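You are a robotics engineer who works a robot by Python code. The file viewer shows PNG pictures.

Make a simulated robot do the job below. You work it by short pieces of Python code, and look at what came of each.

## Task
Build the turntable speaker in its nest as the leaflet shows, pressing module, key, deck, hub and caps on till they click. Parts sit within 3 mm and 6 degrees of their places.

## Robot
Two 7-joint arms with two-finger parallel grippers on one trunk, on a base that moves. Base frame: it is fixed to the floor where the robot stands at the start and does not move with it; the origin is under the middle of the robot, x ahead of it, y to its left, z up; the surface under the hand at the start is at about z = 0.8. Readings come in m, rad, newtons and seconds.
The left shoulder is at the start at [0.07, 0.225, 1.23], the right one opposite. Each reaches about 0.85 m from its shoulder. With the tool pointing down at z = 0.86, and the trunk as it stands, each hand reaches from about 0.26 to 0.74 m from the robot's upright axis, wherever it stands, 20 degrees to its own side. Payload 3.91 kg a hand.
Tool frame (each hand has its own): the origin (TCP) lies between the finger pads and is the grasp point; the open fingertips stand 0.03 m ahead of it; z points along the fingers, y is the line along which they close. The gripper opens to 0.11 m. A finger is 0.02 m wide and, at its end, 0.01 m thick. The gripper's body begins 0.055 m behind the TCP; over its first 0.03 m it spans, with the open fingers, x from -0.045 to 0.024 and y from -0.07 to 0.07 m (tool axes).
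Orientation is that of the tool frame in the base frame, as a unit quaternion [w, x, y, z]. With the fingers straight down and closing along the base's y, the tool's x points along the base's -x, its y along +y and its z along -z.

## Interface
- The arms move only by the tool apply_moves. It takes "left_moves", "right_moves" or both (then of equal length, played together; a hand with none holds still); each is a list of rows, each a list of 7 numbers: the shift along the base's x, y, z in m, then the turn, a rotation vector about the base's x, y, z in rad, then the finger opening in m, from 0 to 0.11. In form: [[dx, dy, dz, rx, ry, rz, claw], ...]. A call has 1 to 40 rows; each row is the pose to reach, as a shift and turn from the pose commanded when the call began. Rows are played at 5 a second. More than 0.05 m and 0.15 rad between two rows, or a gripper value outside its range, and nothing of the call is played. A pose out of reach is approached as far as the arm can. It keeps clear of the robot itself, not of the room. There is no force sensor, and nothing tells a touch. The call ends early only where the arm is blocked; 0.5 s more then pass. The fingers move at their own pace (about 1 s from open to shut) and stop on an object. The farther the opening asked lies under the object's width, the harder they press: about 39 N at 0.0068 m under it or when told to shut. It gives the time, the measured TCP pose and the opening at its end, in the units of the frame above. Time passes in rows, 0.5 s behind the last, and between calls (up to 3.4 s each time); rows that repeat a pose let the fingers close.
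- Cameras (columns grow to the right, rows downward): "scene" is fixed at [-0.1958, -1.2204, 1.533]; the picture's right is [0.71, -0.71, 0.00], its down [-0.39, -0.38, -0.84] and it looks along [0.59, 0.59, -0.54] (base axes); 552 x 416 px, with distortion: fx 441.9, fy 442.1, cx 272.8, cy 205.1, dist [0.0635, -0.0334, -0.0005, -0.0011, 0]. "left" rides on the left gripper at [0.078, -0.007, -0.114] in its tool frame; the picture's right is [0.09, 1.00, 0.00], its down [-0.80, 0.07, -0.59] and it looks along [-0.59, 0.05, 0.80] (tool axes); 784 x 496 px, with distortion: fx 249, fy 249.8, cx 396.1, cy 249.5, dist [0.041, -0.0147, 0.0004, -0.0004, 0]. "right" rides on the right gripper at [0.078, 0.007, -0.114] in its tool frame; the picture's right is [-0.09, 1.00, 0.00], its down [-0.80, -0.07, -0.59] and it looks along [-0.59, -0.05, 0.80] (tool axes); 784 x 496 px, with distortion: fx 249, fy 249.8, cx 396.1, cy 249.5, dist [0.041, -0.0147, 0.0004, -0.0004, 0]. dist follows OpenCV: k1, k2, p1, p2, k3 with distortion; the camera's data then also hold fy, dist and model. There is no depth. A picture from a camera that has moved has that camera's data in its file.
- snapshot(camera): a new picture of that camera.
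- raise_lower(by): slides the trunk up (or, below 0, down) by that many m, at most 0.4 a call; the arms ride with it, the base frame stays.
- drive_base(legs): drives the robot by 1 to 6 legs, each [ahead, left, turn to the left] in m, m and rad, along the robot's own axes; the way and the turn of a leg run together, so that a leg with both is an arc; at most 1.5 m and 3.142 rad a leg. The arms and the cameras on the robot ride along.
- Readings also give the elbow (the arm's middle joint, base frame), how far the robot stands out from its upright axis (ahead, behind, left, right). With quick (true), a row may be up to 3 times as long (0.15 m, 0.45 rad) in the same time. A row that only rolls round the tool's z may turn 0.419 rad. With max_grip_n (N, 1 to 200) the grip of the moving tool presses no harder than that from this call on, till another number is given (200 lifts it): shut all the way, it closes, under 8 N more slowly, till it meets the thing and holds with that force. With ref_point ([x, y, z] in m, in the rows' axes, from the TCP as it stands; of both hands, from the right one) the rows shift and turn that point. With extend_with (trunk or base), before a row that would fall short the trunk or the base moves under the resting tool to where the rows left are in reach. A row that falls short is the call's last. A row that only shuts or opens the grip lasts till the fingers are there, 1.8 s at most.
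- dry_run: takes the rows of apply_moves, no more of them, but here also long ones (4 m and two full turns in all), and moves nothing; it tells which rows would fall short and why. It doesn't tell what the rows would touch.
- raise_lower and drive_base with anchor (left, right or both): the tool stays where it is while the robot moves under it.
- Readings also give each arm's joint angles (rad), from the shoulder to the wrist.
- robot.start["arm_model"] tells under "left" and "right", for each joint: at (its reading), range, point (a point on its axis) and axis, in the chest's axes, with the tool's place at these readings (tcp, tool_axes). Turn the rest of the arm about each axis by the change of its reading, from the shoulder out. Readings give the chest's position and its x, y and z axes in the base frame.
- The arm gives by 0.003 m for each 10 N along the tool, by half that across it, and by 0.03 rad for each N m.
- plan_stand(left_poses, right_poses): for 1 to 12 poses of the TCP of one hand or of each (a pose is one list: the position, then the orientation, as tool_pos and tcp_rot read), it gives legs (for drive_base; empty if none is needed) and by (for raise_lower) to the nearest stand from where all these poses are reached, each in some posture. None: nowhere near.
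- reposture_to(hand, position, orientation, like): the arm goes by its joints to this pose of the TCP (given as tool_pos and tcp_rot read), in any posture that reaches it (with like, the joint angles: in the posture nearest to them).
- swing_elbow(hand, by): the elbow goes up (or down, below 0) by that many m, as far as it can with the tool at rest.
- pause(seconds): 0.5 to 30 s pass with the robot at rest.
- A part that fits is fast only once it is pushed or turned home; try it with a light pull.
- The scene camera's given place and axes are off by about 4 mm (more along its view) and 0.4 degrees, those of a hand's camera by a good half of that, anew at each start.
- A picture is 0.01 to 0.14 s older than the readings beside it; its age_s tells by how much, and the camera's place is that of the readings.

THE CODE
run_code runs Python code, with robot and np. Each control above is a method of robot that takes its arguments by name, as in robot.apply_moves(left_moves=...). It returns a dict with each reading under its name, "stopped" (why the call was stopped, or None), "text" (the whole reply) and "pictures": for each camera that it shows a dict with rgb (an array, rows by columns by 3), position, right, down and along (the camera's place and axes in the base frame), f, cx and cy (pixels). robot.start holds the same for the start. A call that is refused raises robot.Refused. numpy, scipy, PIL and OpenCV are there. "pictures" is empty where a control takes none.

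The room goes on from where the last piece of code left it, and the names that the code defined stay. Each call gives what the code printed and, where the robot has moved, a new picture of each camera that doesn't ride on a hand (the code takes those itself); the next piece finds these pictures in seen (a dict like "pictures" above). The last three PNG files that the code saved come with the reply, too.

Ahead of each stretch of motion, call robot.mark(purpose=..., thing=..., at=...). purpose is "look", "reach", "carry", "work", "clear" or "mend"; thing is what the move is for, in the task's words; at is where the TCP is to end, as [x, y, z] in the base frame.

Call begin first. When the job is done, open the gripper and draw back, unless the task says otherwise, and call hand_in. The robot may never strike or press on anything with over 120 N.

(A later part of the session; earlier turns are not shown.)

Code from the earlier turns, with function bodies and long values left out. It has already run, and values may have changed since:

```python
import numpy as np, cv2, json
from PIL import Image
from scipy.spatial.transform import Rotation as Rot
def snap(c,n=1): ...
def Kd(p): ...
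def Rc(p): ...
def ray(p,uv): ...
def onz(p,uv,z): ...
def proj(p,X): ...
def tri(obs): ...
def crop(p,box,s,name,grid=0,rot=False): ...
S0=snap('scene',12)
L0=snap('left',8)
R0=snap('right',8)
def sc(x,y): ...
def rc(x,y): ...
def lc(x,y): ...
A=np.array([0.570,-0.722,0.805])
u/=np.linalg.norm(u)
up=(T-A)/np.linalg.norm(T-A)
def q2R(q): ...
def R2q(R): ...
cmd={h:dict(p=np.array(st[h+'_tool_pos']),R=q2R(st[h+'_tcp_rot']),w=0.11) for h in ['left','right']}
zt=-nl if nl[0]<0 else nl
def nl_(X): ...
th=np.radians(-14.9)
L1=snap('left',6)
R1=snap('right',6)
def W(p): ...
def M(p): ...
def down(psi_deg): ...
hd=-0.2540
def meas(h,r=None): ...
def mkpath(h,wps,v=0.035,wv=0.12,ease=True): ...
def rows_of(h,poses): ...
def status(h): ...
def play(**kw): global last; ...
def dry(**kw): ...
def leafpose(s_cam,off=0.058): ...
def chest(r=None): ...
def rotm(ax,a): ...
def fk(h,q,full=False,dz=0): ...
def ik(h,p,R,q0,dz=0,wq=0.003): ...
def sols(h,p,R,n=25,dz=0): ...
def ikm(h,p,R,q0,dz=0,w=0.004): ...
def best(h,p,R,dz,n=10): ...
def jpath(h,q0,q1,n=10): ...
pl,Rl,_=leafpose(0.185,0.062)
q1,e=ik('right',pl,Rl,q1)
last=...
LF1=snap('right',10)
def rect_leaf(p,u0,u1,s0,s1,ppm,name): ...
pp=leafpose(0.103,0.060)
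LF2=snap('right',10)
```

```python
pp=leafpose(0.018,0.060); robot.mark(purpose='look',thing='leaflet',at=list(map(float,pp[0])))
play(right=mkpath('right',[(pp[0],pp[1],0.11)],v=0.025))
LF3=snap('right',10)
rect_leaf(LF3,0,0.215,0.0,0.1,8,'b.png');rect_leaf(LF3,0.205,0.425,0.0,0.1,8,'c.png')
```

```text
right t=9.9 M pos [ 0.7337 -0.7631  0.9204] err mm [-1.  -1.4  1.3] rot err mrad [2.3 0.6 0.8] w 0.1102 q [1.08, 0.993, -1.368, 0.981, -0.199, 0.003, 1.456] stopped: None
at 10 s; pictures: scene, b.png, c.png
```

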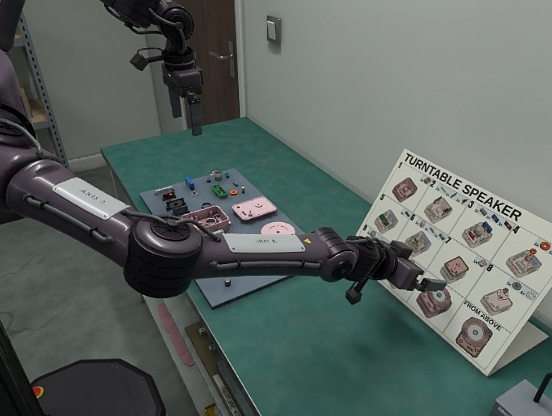

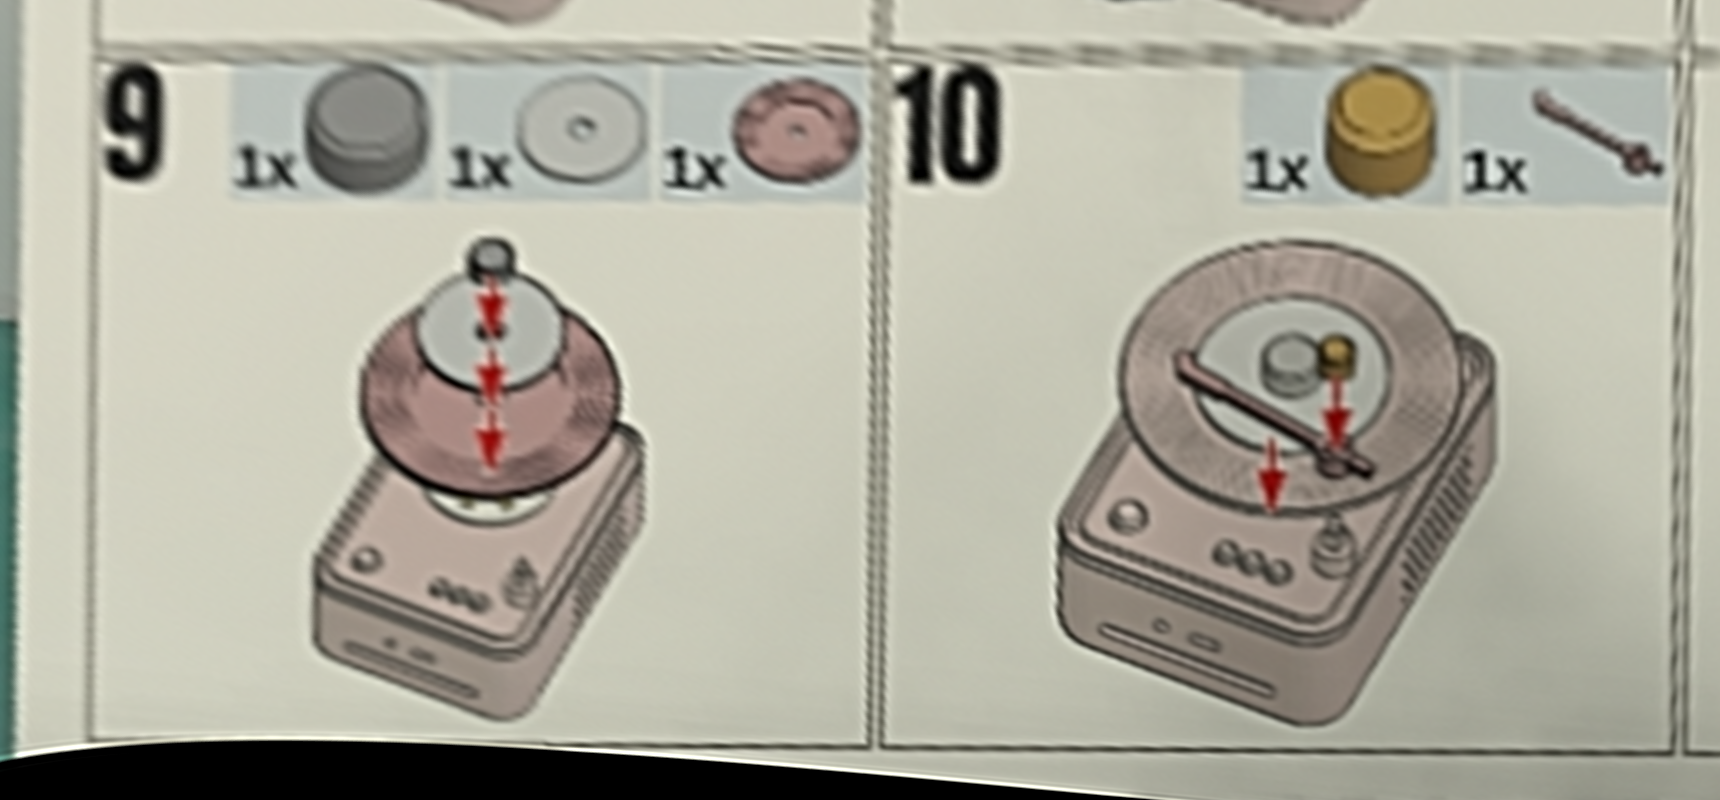

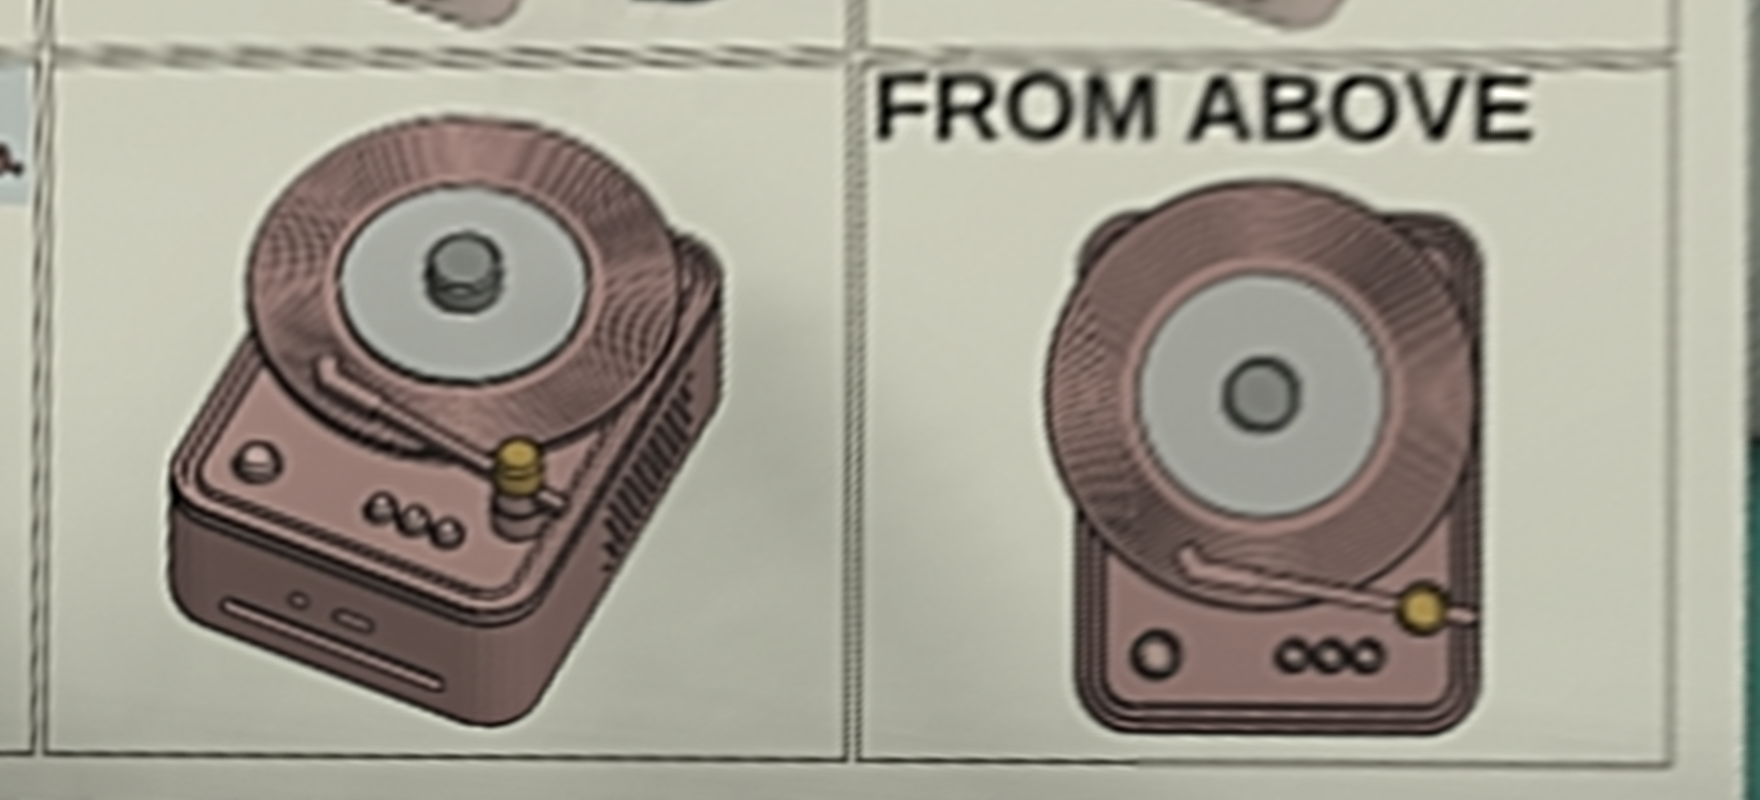

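```python
def ortho(p,n0,n1,l0,l1,z,ppm,name=None,grid=10,sharp=0.7,gamma=1.0,lines=False):
    """top view in mat frame (mm): up = +n, right = -l"""
    ll,nn=np.meshgrid(l1-(np.arange(int((l1-l0)*ppm))+0.5)/ppm,n1-(np.arange(int((n1-n0)*ppm))+0.5)/ppm)
    X=W(np.stack([nn,ll,np.full_like(nn,z)],-1).reshape(-1,3)/1000)
    uv=proj(p,X).reshape(nn.shape+(2,)).astype(np.float32)
    im=cv2.remap(p['f32'],uv[...,0],uv[...,1],cv2.INTER_LANCZOS4)
    if sharp: g=cv2.GaussianBlur(im,(0,0),ppm*0.8); im=im+sharp*(im-g)
    im=(np.clip(im/255,0,1)**gamma*255).astype(np.uint8).copy()
    if grid:
        for l in range(int(np.ceil(l0/grid))*grid,int(l1),grid):
            x=int((l1-l)*ppm); cv2.line(im,(x,0),(x,im.shape[0] if lines else 8),(255,255,0),1); cv2.putText(im,str(l),(x-16,20),0,0.4,(255,255,0),1)
        for n in range(int(np.ceil(n0/grid))*grid,int(n1),grid):
            y=int((n1-n)*ppm); cv2.line(im,(0,y),(im.shape[1] if lines else 8,y),(255,255,0),1); cv2.putText(im,str(n),(10,y+4),0,0.4,(255,255,0),1)
    if name: Image.fromarray(im).save(name)
    return im
ortho(L1,350,710,-580,20,812,2.8,'a.png',grid=20)
ortho(L0,350,710,-300,20,812,3.5,'b.png',grid=20)
print(M(L1['position']),M(L0['position']),M(R0['position']))
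```

```text
[ 0.36327623 -0.30980668  1.2762    ] [0.36299479 0.05798763 1.2773    ] [ 0.41023003 -0.38982381  1.1911    ]
at 10 s; pictures: a.png, b.png
```

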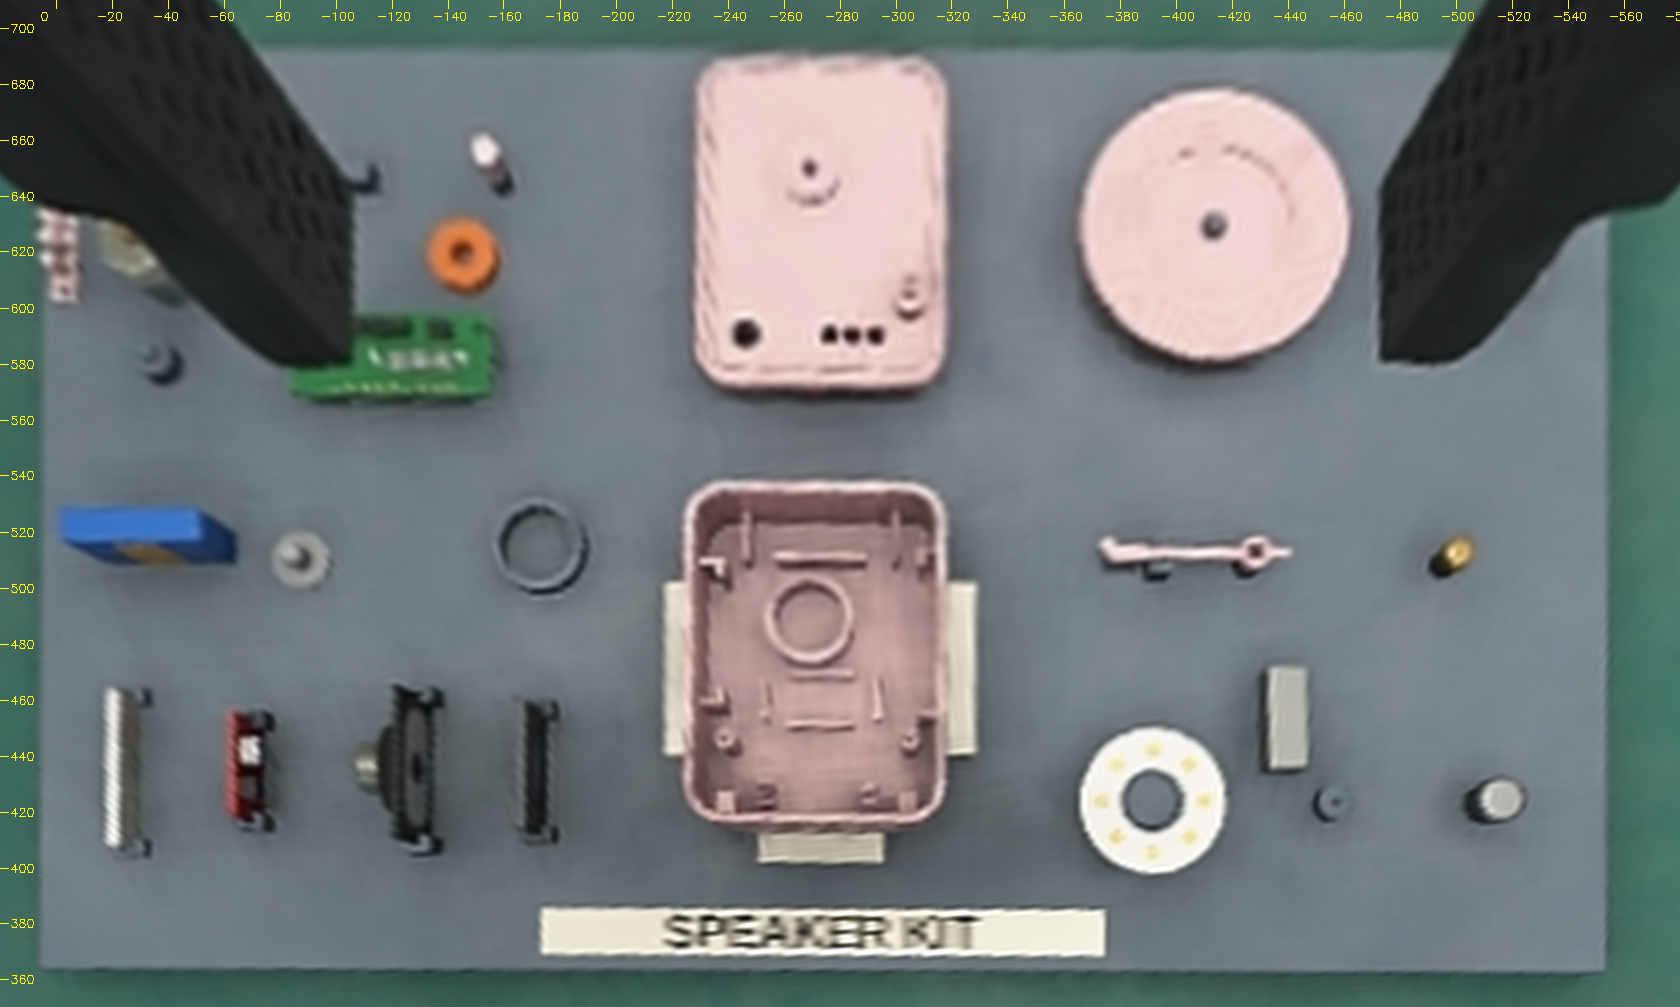

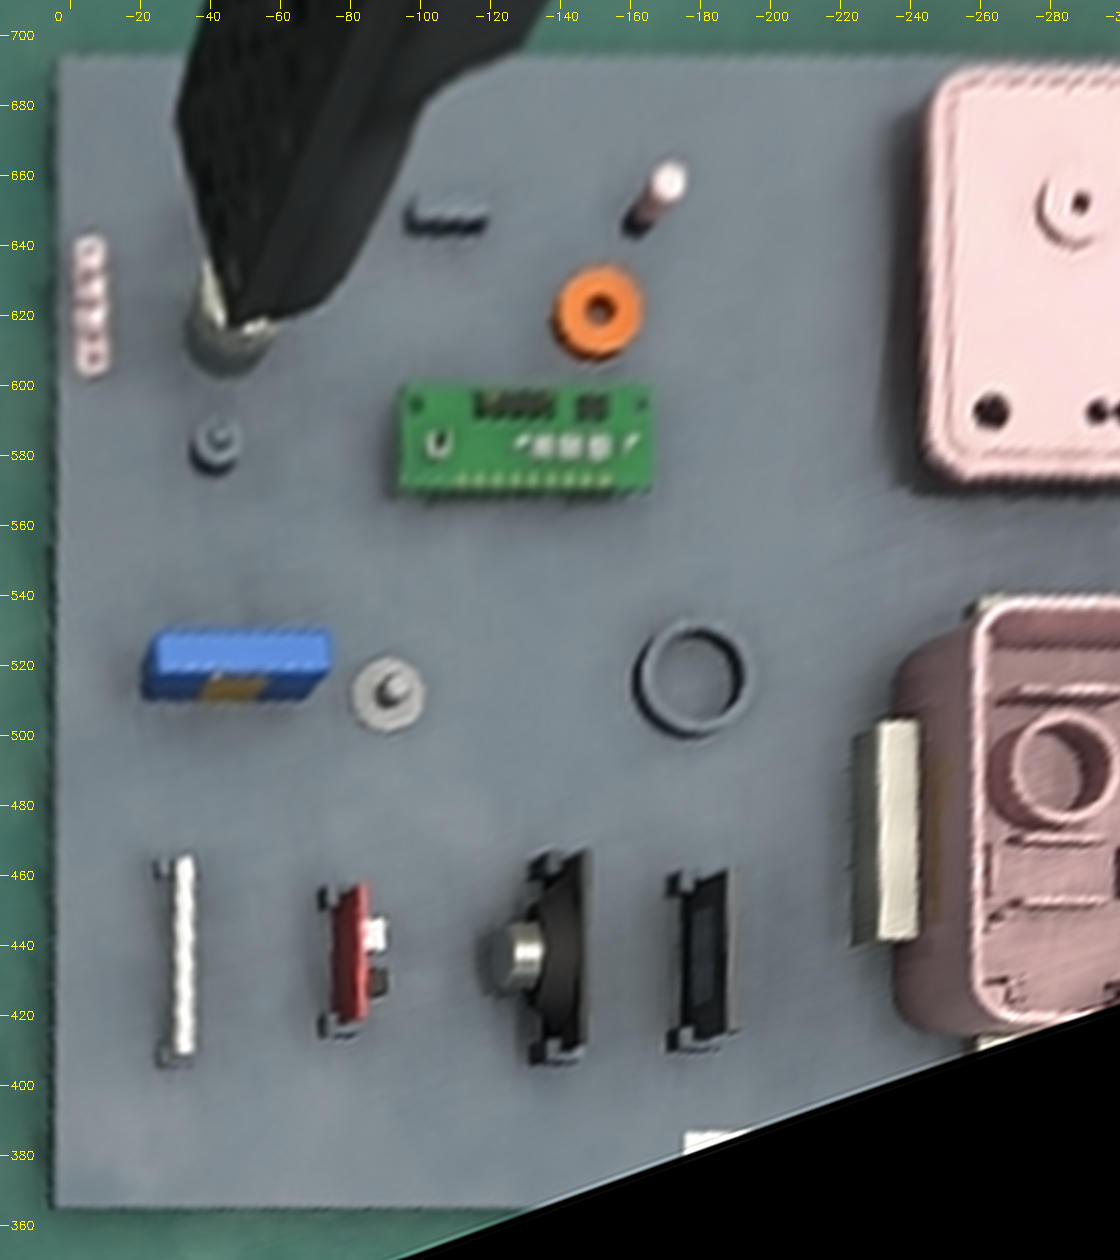

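```python
parts_L={'bar':(435,-27),'rad':(436,-175),'bat':(515,-45),'motor':(612,-43),'mod':(655,-45),'key':(646,-160),'strip':(622,-5),'nestF':(420,-273),'nestB':(517,-273),'nestR':(482,-308)}
parts_R={'wt':(452,-436),'deck':(622,-273),'led':(423,-390),'plat':(620,-410),'label':(620,-505),'cap':(423,-510),'nest':(470,-273)}
for dz in (0,0.08):
  for h,PP in (('left',parts_L),('right',parts_R)):
    for k,(n,l) in PP.items():
        s=''
        for psi in (90,180,270):
            q7={90:-1.8,180:-0.3,270:1.2}[psi] if h=='left' else {90:1.3,180:-0.2,270:-1.8}[psi]
            for z in (0.84,):
                q,e,m=ikm(h,W([n/1e3,l/1e3,z]),down(psi),np.array([1.6,0.2,-2,1.4,-1.1,0.1,q7]),dz)
                s+=' | %d e=%.3f m=%.2f'%(psi,e,m)
        print(dz,h,k,s,np.round(q,2))
```

```text
0 left bar  | 90 e=0.000 m=0.32 | 180 e=0.000 m=0.30 | 270 e=0.000 m=0.30 [ 1.55  0.89 -1.98  1.8  -1.17 -0.1   0.88]
0 left rad  | 90 e=0.000 m=0.37 | 180 e=0.000 m=0.35 | 270 e=0.000 m=0.35 [ 1.61  0.44 -2.05  1.72 -1.11 -0.03  1.26]
0 left bat  | 90 e=0.000 m=0.36 | 180 e=0.000 m=0.32 | 270 e=0.000 m=0.32 [ 1.57  0.66 -2.    1.46 -1.15  0.05  0.8 ]
0 left motor  | 90 e=0.000 m=0.37 | 180 e=0.000 m=0.30 | 270 e=0.000 m=0.30 [ 1.51  0.35 -2.03  0.84 -1.17  0.27  0.55]
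0 left mod  | 90 e=0.000 m=0.07 | 180 e=0.000 m=0.12 | 270 e=0.000 m=0.12 [ 1.49  0.08 -2.44  0.45 -1.    0.71  0.62]
0 left key  | 90 e=0.000 m=0.04 | 180 e=0.000 m=0.07 | 270 e=0.000 m=0.07 [ 1.5  -0.12 -2.49  0.47 -0.96  0.73  0.86]
0 left strip  | 90 e=0.000 m=0.32 | 180 e=0.000 m=0.29 | 270 e=0.000 m=0.29 [ 1.49  0.35 -2.04  0.72 -1.18  0.32  0.44]
0 left nestF  | 90 e=0.000 m=0.37 | 180 e=0.000 m=0.36 | 270 e=0.000 m=0.36 [ 1.6   0.14 -2.04  1.6  -1.11  0.02  1.45]
0 left nestB  | 90 e=0.000 m=0.35 | 180 e=0.000 m=0.32 | 270 e=0.000 m=0.32 [ 1.55  0.04 -2.03  1.16 -1.15  0.16  1.16]
0 left nestR  | 90 e=0.000 m=0.34 | 180 e=0.000 m=0.32 | 270 e=0.000 m=0.32 [ 1.56 -0.02 -2.02  1.24 -1.14  0.13  1.28]
0 right wt  | 90 e=0.000 m=0.34 | 180 e=0.000 m=0.34 | 270 e=0.000 m=0.36 [ 1.61  0.62 -2.05  1.73 -1.11 -0.03 -2.04]
0 right deck  | 90 e=0.003 m=0.00 | 180 e=0.003 m=0.00 | 270 e=0.003 m=0.00 [ 1.46 -0.35 -2.57  0.38 -0.95  0.8  -2.08]
0 right led  | 90 e=0.000 m=0.35 | 180 e=0.000 m=0.35 | 270 e=0.000 m=0.36 [ 1.62  0.51 -2.06  1.8  -1.1  -0.06 -1.88]
0 right plat  | 90 e=0.000 m=0.30 | 180 e=0.000 m=0.30 | 270 e=0.000 m=0.37 [ 1.54  0.11 -2.2   0.77 -1.08  0.42 -2.36]
0 right label  | 90 e=0.000 m=0.30 | 180 e=0.000 m=0.30 | 270 e=0.000 m=0.36 [ 1.56  0.31 -2.2   0.85 -1.06  0.4  -2.49]
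0 right cap  | 90 e=0.000 m=0.30 | 180 e=0.000 m=0.30 | 270 e=0.000 m=0.32 [ 1.57  0.89 -2.01  1.85 -1.14 -0.11 -2.2 ]
0 right nest  | 90 e=0.000 m=0.34 | 180 e=0.000 m=0.35 | 270 e=0.000 m=0.36 [ 1.6   0.1  -2.05  1.4  -1.1   0.11 -1.81]
0.08 left bar  | 90 e=0.000 m=0.42 | 180 e=0.000 m=0.37 | 270 e=0.000 m=0.37 [ 1.23  0.85 -1.8   1.61 -1.09 -0.24  0.72]
0.08 left rad  | 90 e=0.000 m=0.40 | 180 e=0.000 m=0.37 | 270 e=0.000 m=0.36 [ 1.32  0.43 -1.93  1.52 -1.1  -0.21  1.08]
0.08 left bat  | 90 e=0.000 m=0.44 | 180 e=0.000 m=0.37 | 270 e=0.000 m=0.37 [ 1.3   0.61 -1.84  1.25 -1.1  -0.08  0.65]
0.08 left motor  | 90 e=0.000 m=0.34 | 180 e=0.000 m=0.37 | 270 e=0.000 m=0.37 [ 1.3   0.2  -2.    0.5  -1.1   0.27  0.42]
0.08 left mod  | 90 e=0.011 m=0.00 | 180 e=0.011 m=0.00 | 270 e=0.011 m=0.00 [ 1.28  0.01 -2.57  0.25 -0.8   0.78  0.73]
0.08 left key  | 90 e=0.014 m=0.00 | 180 e=0.014 m=0.00 | 270 e=0.014 m=0.00 [ 1.28 -0.17 -2.57  0.26 -0.84  0.73  0.89]
0.08 left strip  | 90 e=0.000 m=0.21 | 180 e=0.000 m=0.33 | 270 e=0.000 m=0.33 [ 1.32  0.18 -2.24  0.42 -0.99  0.5   0.47]
0.08 left nestF  | 90 e=0.000 m=0.36 | 180 e=0.000 m=0.34 | 270 e=0.000 m=0.34 [ 1.32  0.14 -1.95  1.4  -1.12 -0.17  1.26]
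0.08 left nestB  | 90 e=0.000 m=0.36 | 180 e=0.000 m=0.30 | 270 e=0.000 m=0.30 [ 1.28 -0.01 -1.87  0.9  -1.16 -0.05  0.93]
0.08 left nestR  | 90 e=0.000 m=0.34 | 180 e=0.000 m=0.30 | 270 e=0.000 m=0.30 [ 1.27 -0.04 -1.88  0.99 -1.17 -0.09  1.06]
0.08 right wt  | 90 e=0.000 m=0.37 | 180 e=0.000 m=0.37 | 270 e=0.000 m=0.41 [ 1.34  0.58 -1.95  1.54 -1.06 -0.17 -2.19]
0.08 right deck  | 90 e=0.022 m=0.00 | 180 e=0.022 m=0.00 | 270 e=0.022 m=0.00 [ 1.27 -0.34 -2.57  0.27 -0.86  0.69 -2.08]
0.08 right led  | 90 e=0.000 m=0.37 | 180 e=0.000 m=0.37 | 270 e=0.000 m=0.40 [ 1.34  0.49 -1.97  1.6  -1.07 -0.22 -2.04]
0.08 right plat  | 90 e=0.000 m=0.24 | 180 e=0.000 m=0.24 | 270 e=0.000 m=0.18 [ 1.35 -0.04 -2.38  0.48 -0.92  0.55 -2.33]
0.08 right label  | 90 e=0.000 m=0.42 | 180 e=0.000 m=0.42 | 270 e=0.000 m=0.29 [ 1.36  0.17 -2.28  0.56 -0.94  0.47 -2.52]
0.08 right cap  | 90 e=0.000 m=0.37 | 180 e=0.000 m=0.37 | 270 e=0.000 m=0.42 [ 1.29  0.84 -1.9   1.67 -1.05 -0.23 -2.34]
0.08 right nest  | 90 e=0.000 m=0.33 | 180 e=0.000 m=0.33 | 270 e=0.000 m=0.36 [ 1.34  0.07 -1.97  1.18 -1.1  -0.06 -1.99]
at 10 s; pictures: none, as the robot has not moved
```

```python
for dz in (-0.06,-0.11):
  for h,PP in (('left',parts_L),('right',parts_R)):
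    for k,(n,l) in PP.items():
        s=''
        for z in (0.84,0.93):
            psi=180
            q,e,m=ikm(h,W([n/1e3,l/1e3,z]),down(psi),np.array([1.6,0.2,-2,1.4,-1.1,0.1,-0.3]),dz)
            s+=' | %.2f e=%.3f m=%.2f %s'%(z,e,m,np.round(q,2))
        print(dz,h,k,s)
```

```text
-0.06 left bar  | 0.84 e=0.000 m=0.26 [ 1.8   0.9  -2.09  1.9  -1.21  0.03 -0.62] | 0.93 e=0.000 m=0.20 [ 2.14  0.88 -2.21  1.98 -1.27  0.25 -0.56]
-0.06 left rad  | 0.84 e=0.000 m=0.35 [ 1.81  0.44 -2.1   1.83 -1.11  0.11 -0.23] | 0.93 e=0.000 m=0.34 [ 2.09  0.44 -2.12  1.92 -1.13  0.34 -0.16]
-0.06 left bat  | 0.84 e=0.000 m=0.29 [ 1.77  0.67 -2.1   1.56 -1.17  0.16 -0.7 ] | 0.93 e=0.000 m=0.25 [ 2.06  0.65 -2.22  1.64 -1.21  0.36 -0.65]
-0.06 left motor  | 0.84 e=0.000 m=0.28 [ 1.68  0.38 -2.13  0.98 -1.19  0.37 -0.93] | 0.93 e=0.000 m=0.25 [ 1.93  0.37 -2.27  1.09 -1.22  0.55 -0.88]
-0.06 left mod  | 0.84 e=0.000 m=0.25 [ 1.62  0.14 -2.32  0.57 -1.16  0.63 -1.03] | 0.93 e=0.000 m=0.15 [ 1.83  0.16 -2.41  0.72 -1.21  0.76 -0.99]
-0.06 left key  | 0.84 e=0.000 m=0.22 [ 1.63 -0.06 -2.35  0.59 -1.12  0.67 -0.8 ] | 0.93 e=0.000 m=0.16 [ 1.84 -0.04 -2.4   0.73 -1.16  0.8  -0.76]
-0.06 left strip  | 0.84 e=0.000 m=0.27 [ 1.67  0.4  -2.14  0.88 -1.2   0.4  -1.04] | 0.93 e=0.000 m=0.23 [ 1.9   0.39 -2.3   0.99 -1.23  0.58 -0.99]
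-0.06 left nestF  | 0.84 e=0.000 m=0.38 [ 1.81  0.15 -2.06  1.72 -1.09  0.17 -0.03] | 0.93 e=0.000 m=0.39 [ 2.07  0.16 -2.06  1.81 -1.07  0.4   0.05]
-0.06 left nestB  | 0.84 e=0.000 m=0.33 [ 1.74  0.05 -2.08  1.29 -1.13  0.3  -0.31] | 0.93 e=0.000 m=0.35 [ 1.99  0.05 -2.13  1.39 -1.12  0.51 -0.24]
-0.06 left nestR  | 0.84 e=0.000 m=0.34 [ 1.75 -0.01 -2.06  1.36 -1.12  0.28 -0.18] | 0.93 e=0.000 m=0.36 [ 2.01 -0.01 -2.09  1.46 -1.1   0.49 -0.11]
-0.06 right wt  | 0.84 e=0.000 m=0.32 [ 1.8   0.63 -2.1   1.83 -1.15  0.09 -0.4 ] | 0.93 e=0.000 m=0.29 [ 2.1   0.62 -2.16  1.92 -1.18  0.31 -0.34]
-0.06 right deck  | 0.84 e=0.000 m=0.09 [ 1.64 -0.29 -2.48  0.57 -1.01  0.79 -0.5 ] | 0.93 e=0.000 m=0.11 [ 1.86 -0.26 -2.45  0.71 -1.07  0.89 -0.49]
-0.06 right led  | 0.84 e=0.000 m=0.34 [ 1.81  0.52 -2.1   1.9  -1.12  0.07 -0.22] | 0.93 e=0.000 m=0.33 [ 2.1   0.52 -2.13  1.99 -1.14  0.31 -0.15]
-0.06 right plat  | 0.84 e=0.000 m=0.29 [ 1.67  0.16 -2.15  0.88 -1.18  0.42 -0.79] | 0.93 e=0.000 m=0.28 [ 1.9   0.16 -2.26  1.   -1.19  0.61 -0.72]
-0.06 right label  | 0.84 e=0.000 m=0.28 [ 1.67  0.37 -2.13  0.94 -1.19  0.39 -0.94] | 0.93 e=0.000 m=0.25 [ 1.91  0.36 -2.27  1.05 -1.22  0.57 -0.89]
-0.06 right cap  | 0.84 e=0.000 m=0.26 [ 1.79  0.91 -2.08  1.96 -1.21  0.01 -0.56] | 0.93 e=0.000 m=0.20 [ 2.15  0.89 -2.2   2.04 -1.27  0.24 -0.49]
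-0.06 right nest  | 0.84 e=0.000 m=0.36 [ 1.77  0.11 -2.07  1.51 -1.11  0.23 -0.16] | 0.93 e=0.000 m=0.37 [ 2.03  0.12 -2.09  1.61 -1.09  0.45 -0.09]
-0.11 left bar  | 0.84 e=0.000 m=0.22 [ 1.99  0.9  -2.16  1.95 -1.24  0.15 -0.57] | 0.93 e=0.000 m=0.17 [ 2.32  0.85 -2.27  1.99 -1.3   0.39 -0.55]
-0.11 left rad  | 0.84 e=0.000 m=0.35 [ 1.97  0.44 -2.12  1.89 -1.12  0.24 -0.18] | 0.93 e=0.000 m=0.33 [ 2.24  0.44 -2.13  1.93 -1.14  0.48 -0.15]
-0.11 left bat  | 0.84 e=0.000 m=0.27 [ 1.93  0.66 -2.17  1.61 -1.2   0.27 -0.66] | 0.93 e=0.000 m=0.23 [ 2.21  0.61 -2.27  1.65 -1.23  0.48 -0.64]
-0.11 left motor  | 0.84 e=0.000 m=0.26 [ 1.82  0.38 -2.21  1.05 -1.2   0.47 -0.89] | 0.93 e=0.000 m=0.21 [ 2.05  0.33 -2.35  1.1  -1.23  0.67 -0.88]
-0.11 left mod  | 0.84 e=0.000 m=0.22 [ 1.74  0.17 -2.35  0.67 -1.2   0.68 -1.01] | 0.93 e=0.000 m=0.04 [ 1.95  0.13 -2.52  0.74 -1.2   0.9  -0.97]
-0.11 left key  | 0.84 e=0.000 m=0.21 [ 1.75 -0.03 -2.36  0.68 -1.16  0.71 -0.78] | 0.93 e=0.000 m=0.07 [ 1.96 -0.06 -2.49  0.77 -1.14  0.93 -0.73]
-0.11 left strip  | 0.84 e=0.000 m=0.25 [ 1.8   0.4  -2.23  0.96 -1.22  0.49 -1.  ] | 0.93 e=0.000 m=0.18 [ 2.02  0.35 -2.39  1.   -1.25  0.7  -0.99]
-0.11 left nestF  | 0.84 e=0.000 m=0.39 [ 1.96  0.15 -2.06  1.78 -1.08  0.29  0.02] | 0.93 e=0.000 m=0.39 [ 2.21  0.17 -2.04  1.82 -1.08  0.53  0.05]
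-0.11 left nestB  | 0.84 e=0.000 m=0.34 [ 1.88  0.05 -2.11  1.35 -1.12  0.42 -0.26] | 0.93 e=0.000 m=0.35 [ 2.12  0.04 -2.15  1.4  -1.12  0.64 -0.23]
-0.11 left nestR  | 0.84 e=0.000 m=0.36 [ 1.9  -0.01 -2.08  1.43 -1.11  0.4  -0.13] | 0.93 e=0.000 m=0.37 [ 2.14 -0.01 -2.1   1.48 -1.1   0.62 -0.1 ]
-0.11 right wt  | 0.84 e=0.000 m=0.30 [ 1.97  0.63 -2.14  1.89 -1.16  0.21 -0.36] | 0.93 e=0.000 m=0.27 [ 2.25  0.6  -2.19  1.93 -1.19  0.45 -0.33]
-0.11 right deck  | 0.84 e=0.000 m=0.13 [ 1.76 -0.26 -2.43  0.65 -1.07  0.82 -0.51] | 0.93 e=0.000 m=0.05 [ 1.98 -0.27 -2.51  0.76 -1.03  1.01 -0.44]
-0.11 right led  | 0.84 e=0.000 m=0.34 [ 1.98  0.52 -2.12  1.96 -1.13  0.2  -0.18] | 0.93 e=0.000 m=0.31 [ 2.25  0.52 -2.13  2.01 -1.15  0.45 -0.15]
-0.11 right plat  | 0.84 e=0.000 m=0.28 [ 1.8   0.17 -2.21  0.97 -1.18  0.53 -0.74] | 0.93 e=0.000 m=0.23 [ 2.02  0.13 -2.34  1.02 -1.19  0.74 -0.71]
-0.11 right label  | 0.84 e=0.000 m=0.26 [ 1.81  0.37 -2.21  1.01 -1.2   0.48 -0.9 ] | 0.93 e=0.000 m=0.21 [ 2.03  0.32 -2.36  1.06 -1.23  0.69 -0.89]
-0.11 right cap  | 0.84 e=0.000 m=0.22 [ 1.99  0.91 -2.16  2.02 -1.24  0.13 -0.51] | 0.93 e=0.000 m=0.17 [ 2.32  0.87 -2.25  2.05 -1.3   0.38 -0.49]
-0.11 right nest  | 0.84 e=0.000 m=0.37 [ 1.92  0.11 -2.08  1.58 -1.1   0.35 -0.11] | 0.93 e=0.000 m=0.37 [ 2.17  0.11 -2.09  1.62 -1.09  0.57 -0.08]
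at 10 s; pictures: none, as the robot has not moved
```

```python
def Wm(n,l,z): return W([n/1e3,l/1e3,z/1e3])
def sstep(s): return s*s*(3-2*s)
def blend(s,k=0.5): return (1-k)*s+k*sstep(s)
# right: back from leaflet; pitch down and yaw to 180
n=36; pr=[]; plf=[]
p0=cmd['right']['p']; p1=Wm(400,-465,950); pm=Wm(560,-700,1010)
tilt0=(down(0).inv()*cmd['right']['R']).as_rotvec()
tw0=(cmd['right']['R']*down(0).inv()).as_rotvec()
pL0=cmd['left']['p']; pL1=Wm(427,-273,950); yaw0=np.degrees(hd-th)
for i in range(1,n+1):
    s=blend(i/n,0.4)
    p=(1-s)**2*p0+2*s*(1-s)*pm+s*s*p1
    R=Rot.from_rotvec(tw0*(1-s))*down(180*s)
    pr.append((p,R,0.11))
    plf.append((pL0+(pL1-pL0)*s,down(yaw0+(180-yaw0)*s),0.11))
def maxstep(h,ps):
    a=[(cmd[h]['p'],cmd[h]['R'],0)]+ps
    return max(np.linalg.norm(x[0]-y[0]) for x,y in zip(a,a[1:])),max((x[1]*y[1].inv()).magnitude() for x,y in zip(a,a[1:]))
print(maxstep('right',pr),maxstep('left',plf))
print([round(float(-((p+R.apply([0,0,0.03])-A)@zt)),3) for p,R,_ in pr[:8]])
print(np.round(rows_of('left',plf)[-1],3),np.round(rows_of('left',plf)[-2],3),np.round(rows_of('right',pr)[-1],3))
dry(left=plf,right=pr)
```

```text
(np.float64(0.015503785255513568), 0.11002694540849225) (np.float64(0.007155396587880275), 0.10446418878888646)
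[0.037, 0.045, 0.053, 0.062, 0.071, 0.08, 0.09, 0.1]
[-0.005  0.033 -0.212  0.     0.     3.136  0.11 ] [-0.005  0.032 -0.208  0.     0.     3.08   0.11 ] [-0.247  0.373  0.031 -1.516  0.395  2.713  0.11 ]
every row is in reach
at 10 s; pictures: scene
```

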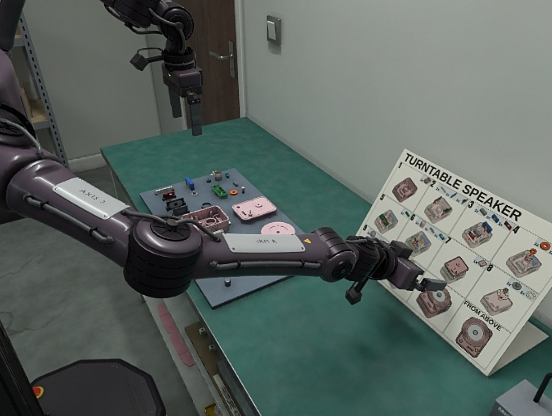

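```python
n=29; pr=[]; plf=[]
for i in range(1,n+1):
    s=blend(i/n,0.4)
    pr.append(((1-s)**2*p0+2*s*(1-s)*pm+s*s*p1,Rot.from_rotvec(tw0*(1-s))*down(180*s),0.11))
    plf.append((pL0+(pL1-pL0)*s,down(yaw0+(180-yaw0)*s),0.11))
print(maxstep('right',pr),maxstep('left',plf))
robot.mark(purpose='look',thing='housing in its nest',at=list(map(float,Wm(427,-273,890))))
V={'S0':S0,'L0':L0,'R0':R0,'L1':L1,'R1':R1}
def take(name,c,n=8):
    p=snap(c,n); p['cam']=c
    if c!='scene':
        p['tp'],p['tR']=meas(c); p['w']=last[c+'_width']; p['cp'],p['cR']=cmd[c]['p'].copy(),cmd[c]['R']; p['q']=last[c+'_joint angles']
    V[name]=p; return p
ok=play(left=plf,right=pr)
take('L2','left');take('R2','right')
if ok:
    last=robot.raise_lower(by=-0.06); print(last['text'])
    for h in cmd: cmd[h]['p']=cmd[h]['p']+np.array([0,0,-0.06]); status(h)
    take('L3','left');take('R3','right')
    crop(V['L3'],(0,0,784,320),2,'a.png');crop(V['R3'],(0,0,784,320),2,'b.png')
```

```text
(np.float64(0.01925079143546311), 0.13662498453908542) (np.float64(0.008885371628587447), 0.12972071189462517)
left t=16.9 M pos [ 0.4266 -0.2702  0.95  ] err mm [-0.4  2.8  0. ] rot err mrad [ 3.4  4.5 -2.8] w 0.11 q [1.883, 0.195, -1.967, 1.759, -1.19, 0.237, -0.033] stopped: None
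right t=16.9 M pos [ 0.4006 -0.4672  0.9519] err mm [ 0.6 -2.2  1.9] rot err mrad [ 1.5  4.2 -0.6] w 0.1102 q [1.908, 0.852, -2.018, 2.11, -1.297, 0.093, -0.344] stopped: None
clock: 18.2
left_tool_pos: [0.3428, -0.3694, 0.8914]
left_tcp_rot: [-0.002, 0.991, -0.131, -0.001]
left_width: 0.11
left_joint angles: [1.883, 0.199, -1.967, 1.763, -1.192, 0.237, -0.035]
left_elbow: [0.3375, -0.1002, 1.2547]
right_tool_pos: [0.2681, -0.5539, 0.8904]
right_tcp_rot: [-0.001, 0.991, -0.13, -0.001]
right_width: 0.1102
right_joint angles: [1.925, 0.845, -2.039, 2.11, -1.283, 0.098, -0.34]
right_elbow: [0.0813, -0.7576, 1.2363]
trunk travel left (down, up): [-0.665, 0.275]
robot x, y, heading: [-0.0742, -0.2677, -0.251]
stands out: [0.531, 0.265, 0.329, 0.513]
chest position: [-0.0688, -0.2671, 1.1707]
chest axes: [[0.968, -0.2509, -0.0038], [0.2509, 0.968, 0.001], [0.0034, -0.0019, 1.0]]
left t=18.2 M pos [ 0.4263 -0.2688  0.8914] err mm [-0.7  4.2  1.4] rot err mrad [ 3.7  2.5 -2.8] w 0.11 q [1.883, 0.199, -1.967, 1.763, -1.192, 0.237, -0.035] stopped: None
right t=18.2 M pos [ 0.4015 -0.4663  0.8904] err mm [ 1.5 -1.3  0.4] rot err mrad [ 1.7  2.2 -0.8] w 0.1102 q [1.925, 0.845, -2.039, 2.11, -1.283, 0.098, -0.34] stopped: None
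at 18 s; pictures: scene, a.png, b.png
```

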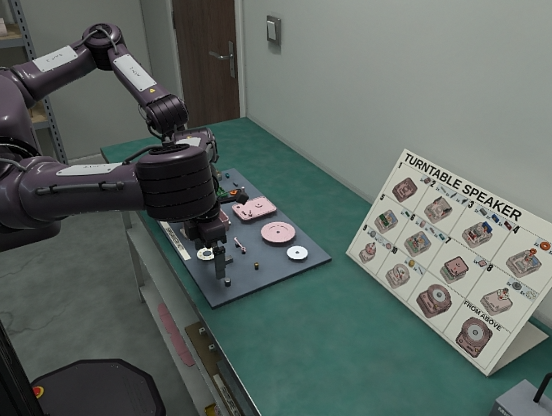

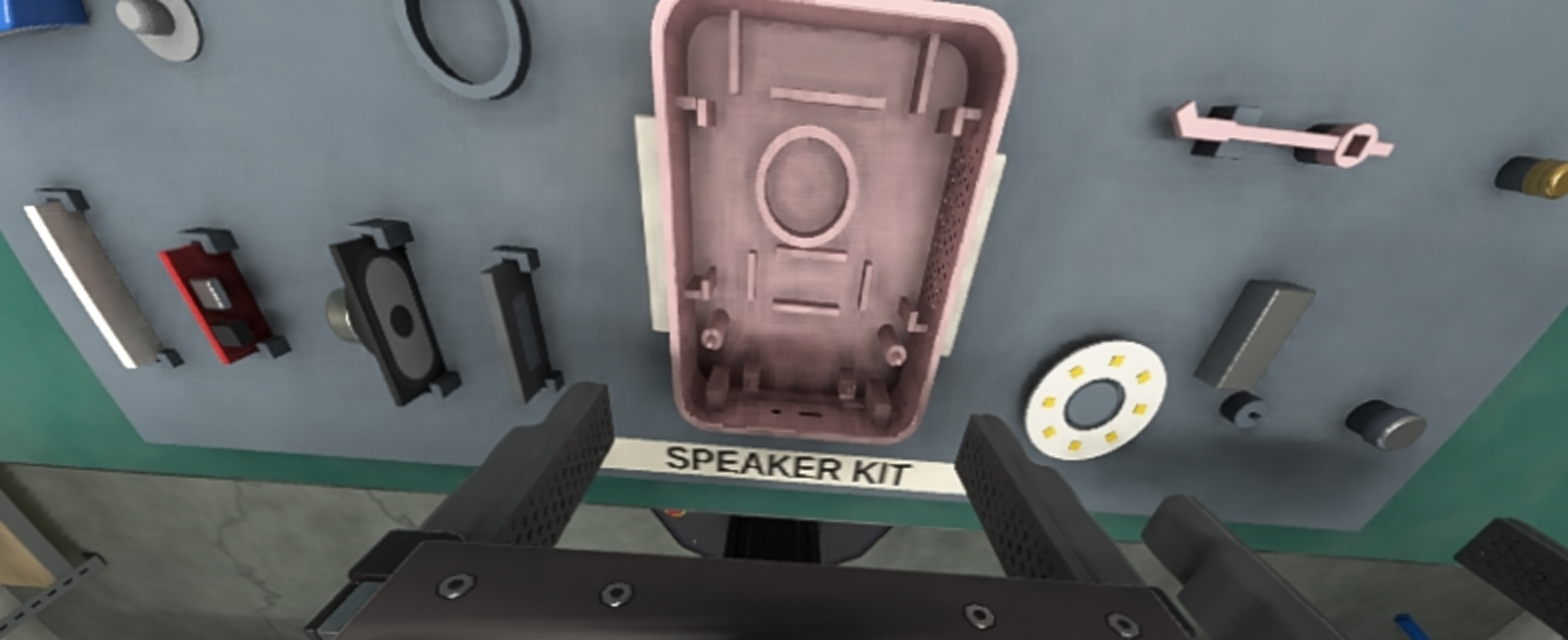

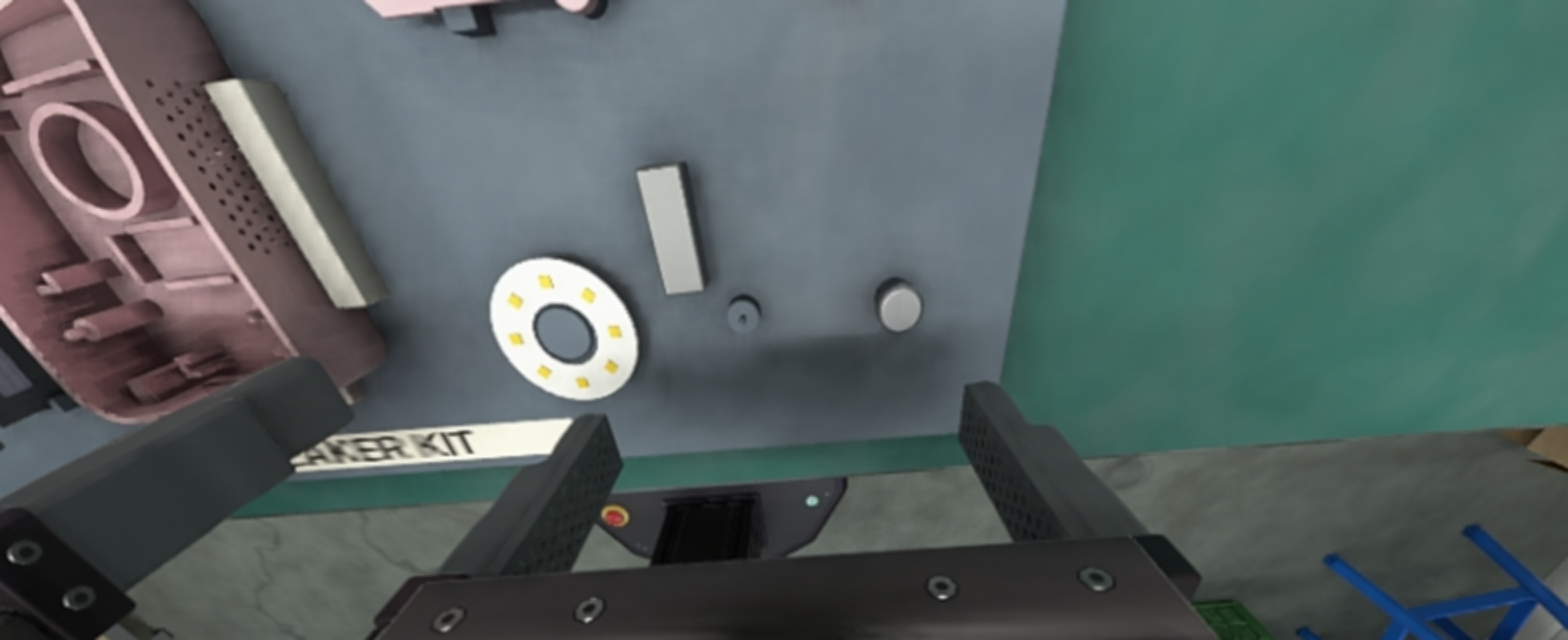

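```python
take('L3','left',30);take('R3','right',30)
def zoom(p,box,s,name=None,grid=10,gamma=1.0,sharp=0.8,lo=None,hi=None,pts=None,segs=None):
    x0,y0,x1,y1=[int(round(b)) for b in box]
    xs=x0+(np.arange(int((x1-x0)*s))+0.5)/s-0.5; ys=y0+(np.arange(int((y1-y0)*s))+0.5)/s-0.5
    X,Y=np.meshgrid(xs.astype(np.float32),ys.astype(np.float32))
    src=p['f32']
    if sharp: src=src+sharp*(src-cv2.GaussianBlur(src,(0,0),1.0))
    im=cv2.remap(src,X,Y,cv2.INTER_CUBIC)
    lo=0 if lo is None else lo; hi=255 if hi is None else hi
    im=(np.clip((im-lo)/(hi-lo),0,1)**gamma*255).astype(np.uint8).copy()
    T=lambda uv:((uv[0]-x0+0.5)*s-0.5,(uv[1]-y0+0.5)*s-0.5)
    if grid:
        for x in range((x0//grid+1)*grid,x1,grid):
            a=int(round(T((x,0))[0])); cv2.line(im,(a,0),(a,8),(255,255,0),1); cv2.putText(im,str(x),(a-12,20),0,0.4,(255,255,0),1)
        for y in range((y0//grid+1)*grid,y1,grid):
            a=int(round(T((0,y))[1])); cv2.line(im,(0,a),(8,a),(255,255,0),1); cv2.putText(im,str(y),(10,a+4),0,0.4,(255,255,0),1)
    if pts is not None:
        for uv in np.array(pts).reshape(-1,2):
            a=T(uv); cv2.circle(im,(int(a[0]*16),int(a[1]*16)),2*16,(0,255,255),1,cv2.LINE_AA,4)
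    if segs is not None:
        for sg in segs:
            col=(0,255,255)
            if isinstance(sg,tuple): sg,col=sg
            a=np.array([T(uv) for uv in sg]); cv2.polylines(im,[np.int32(np.clip(a,-1e5,1e5)*16)],False,col,1,cv2.LINE_AA,4)
    if name: Image.fromarray(im).save(name)
    return im
zoom(V['L3'],(325,115,490,230),10,'a.png',hi=200,gamma=0.8)
zoom(V['R3'],(0,100,150,220),10,'b.png',hi=200,gamma=0.8)
zoom(V['L3'],(0,85,300,215),6,'c.png',gamma=0.7)
```

```text
at 18 s; pictures: a.png, b.png, c.png
```

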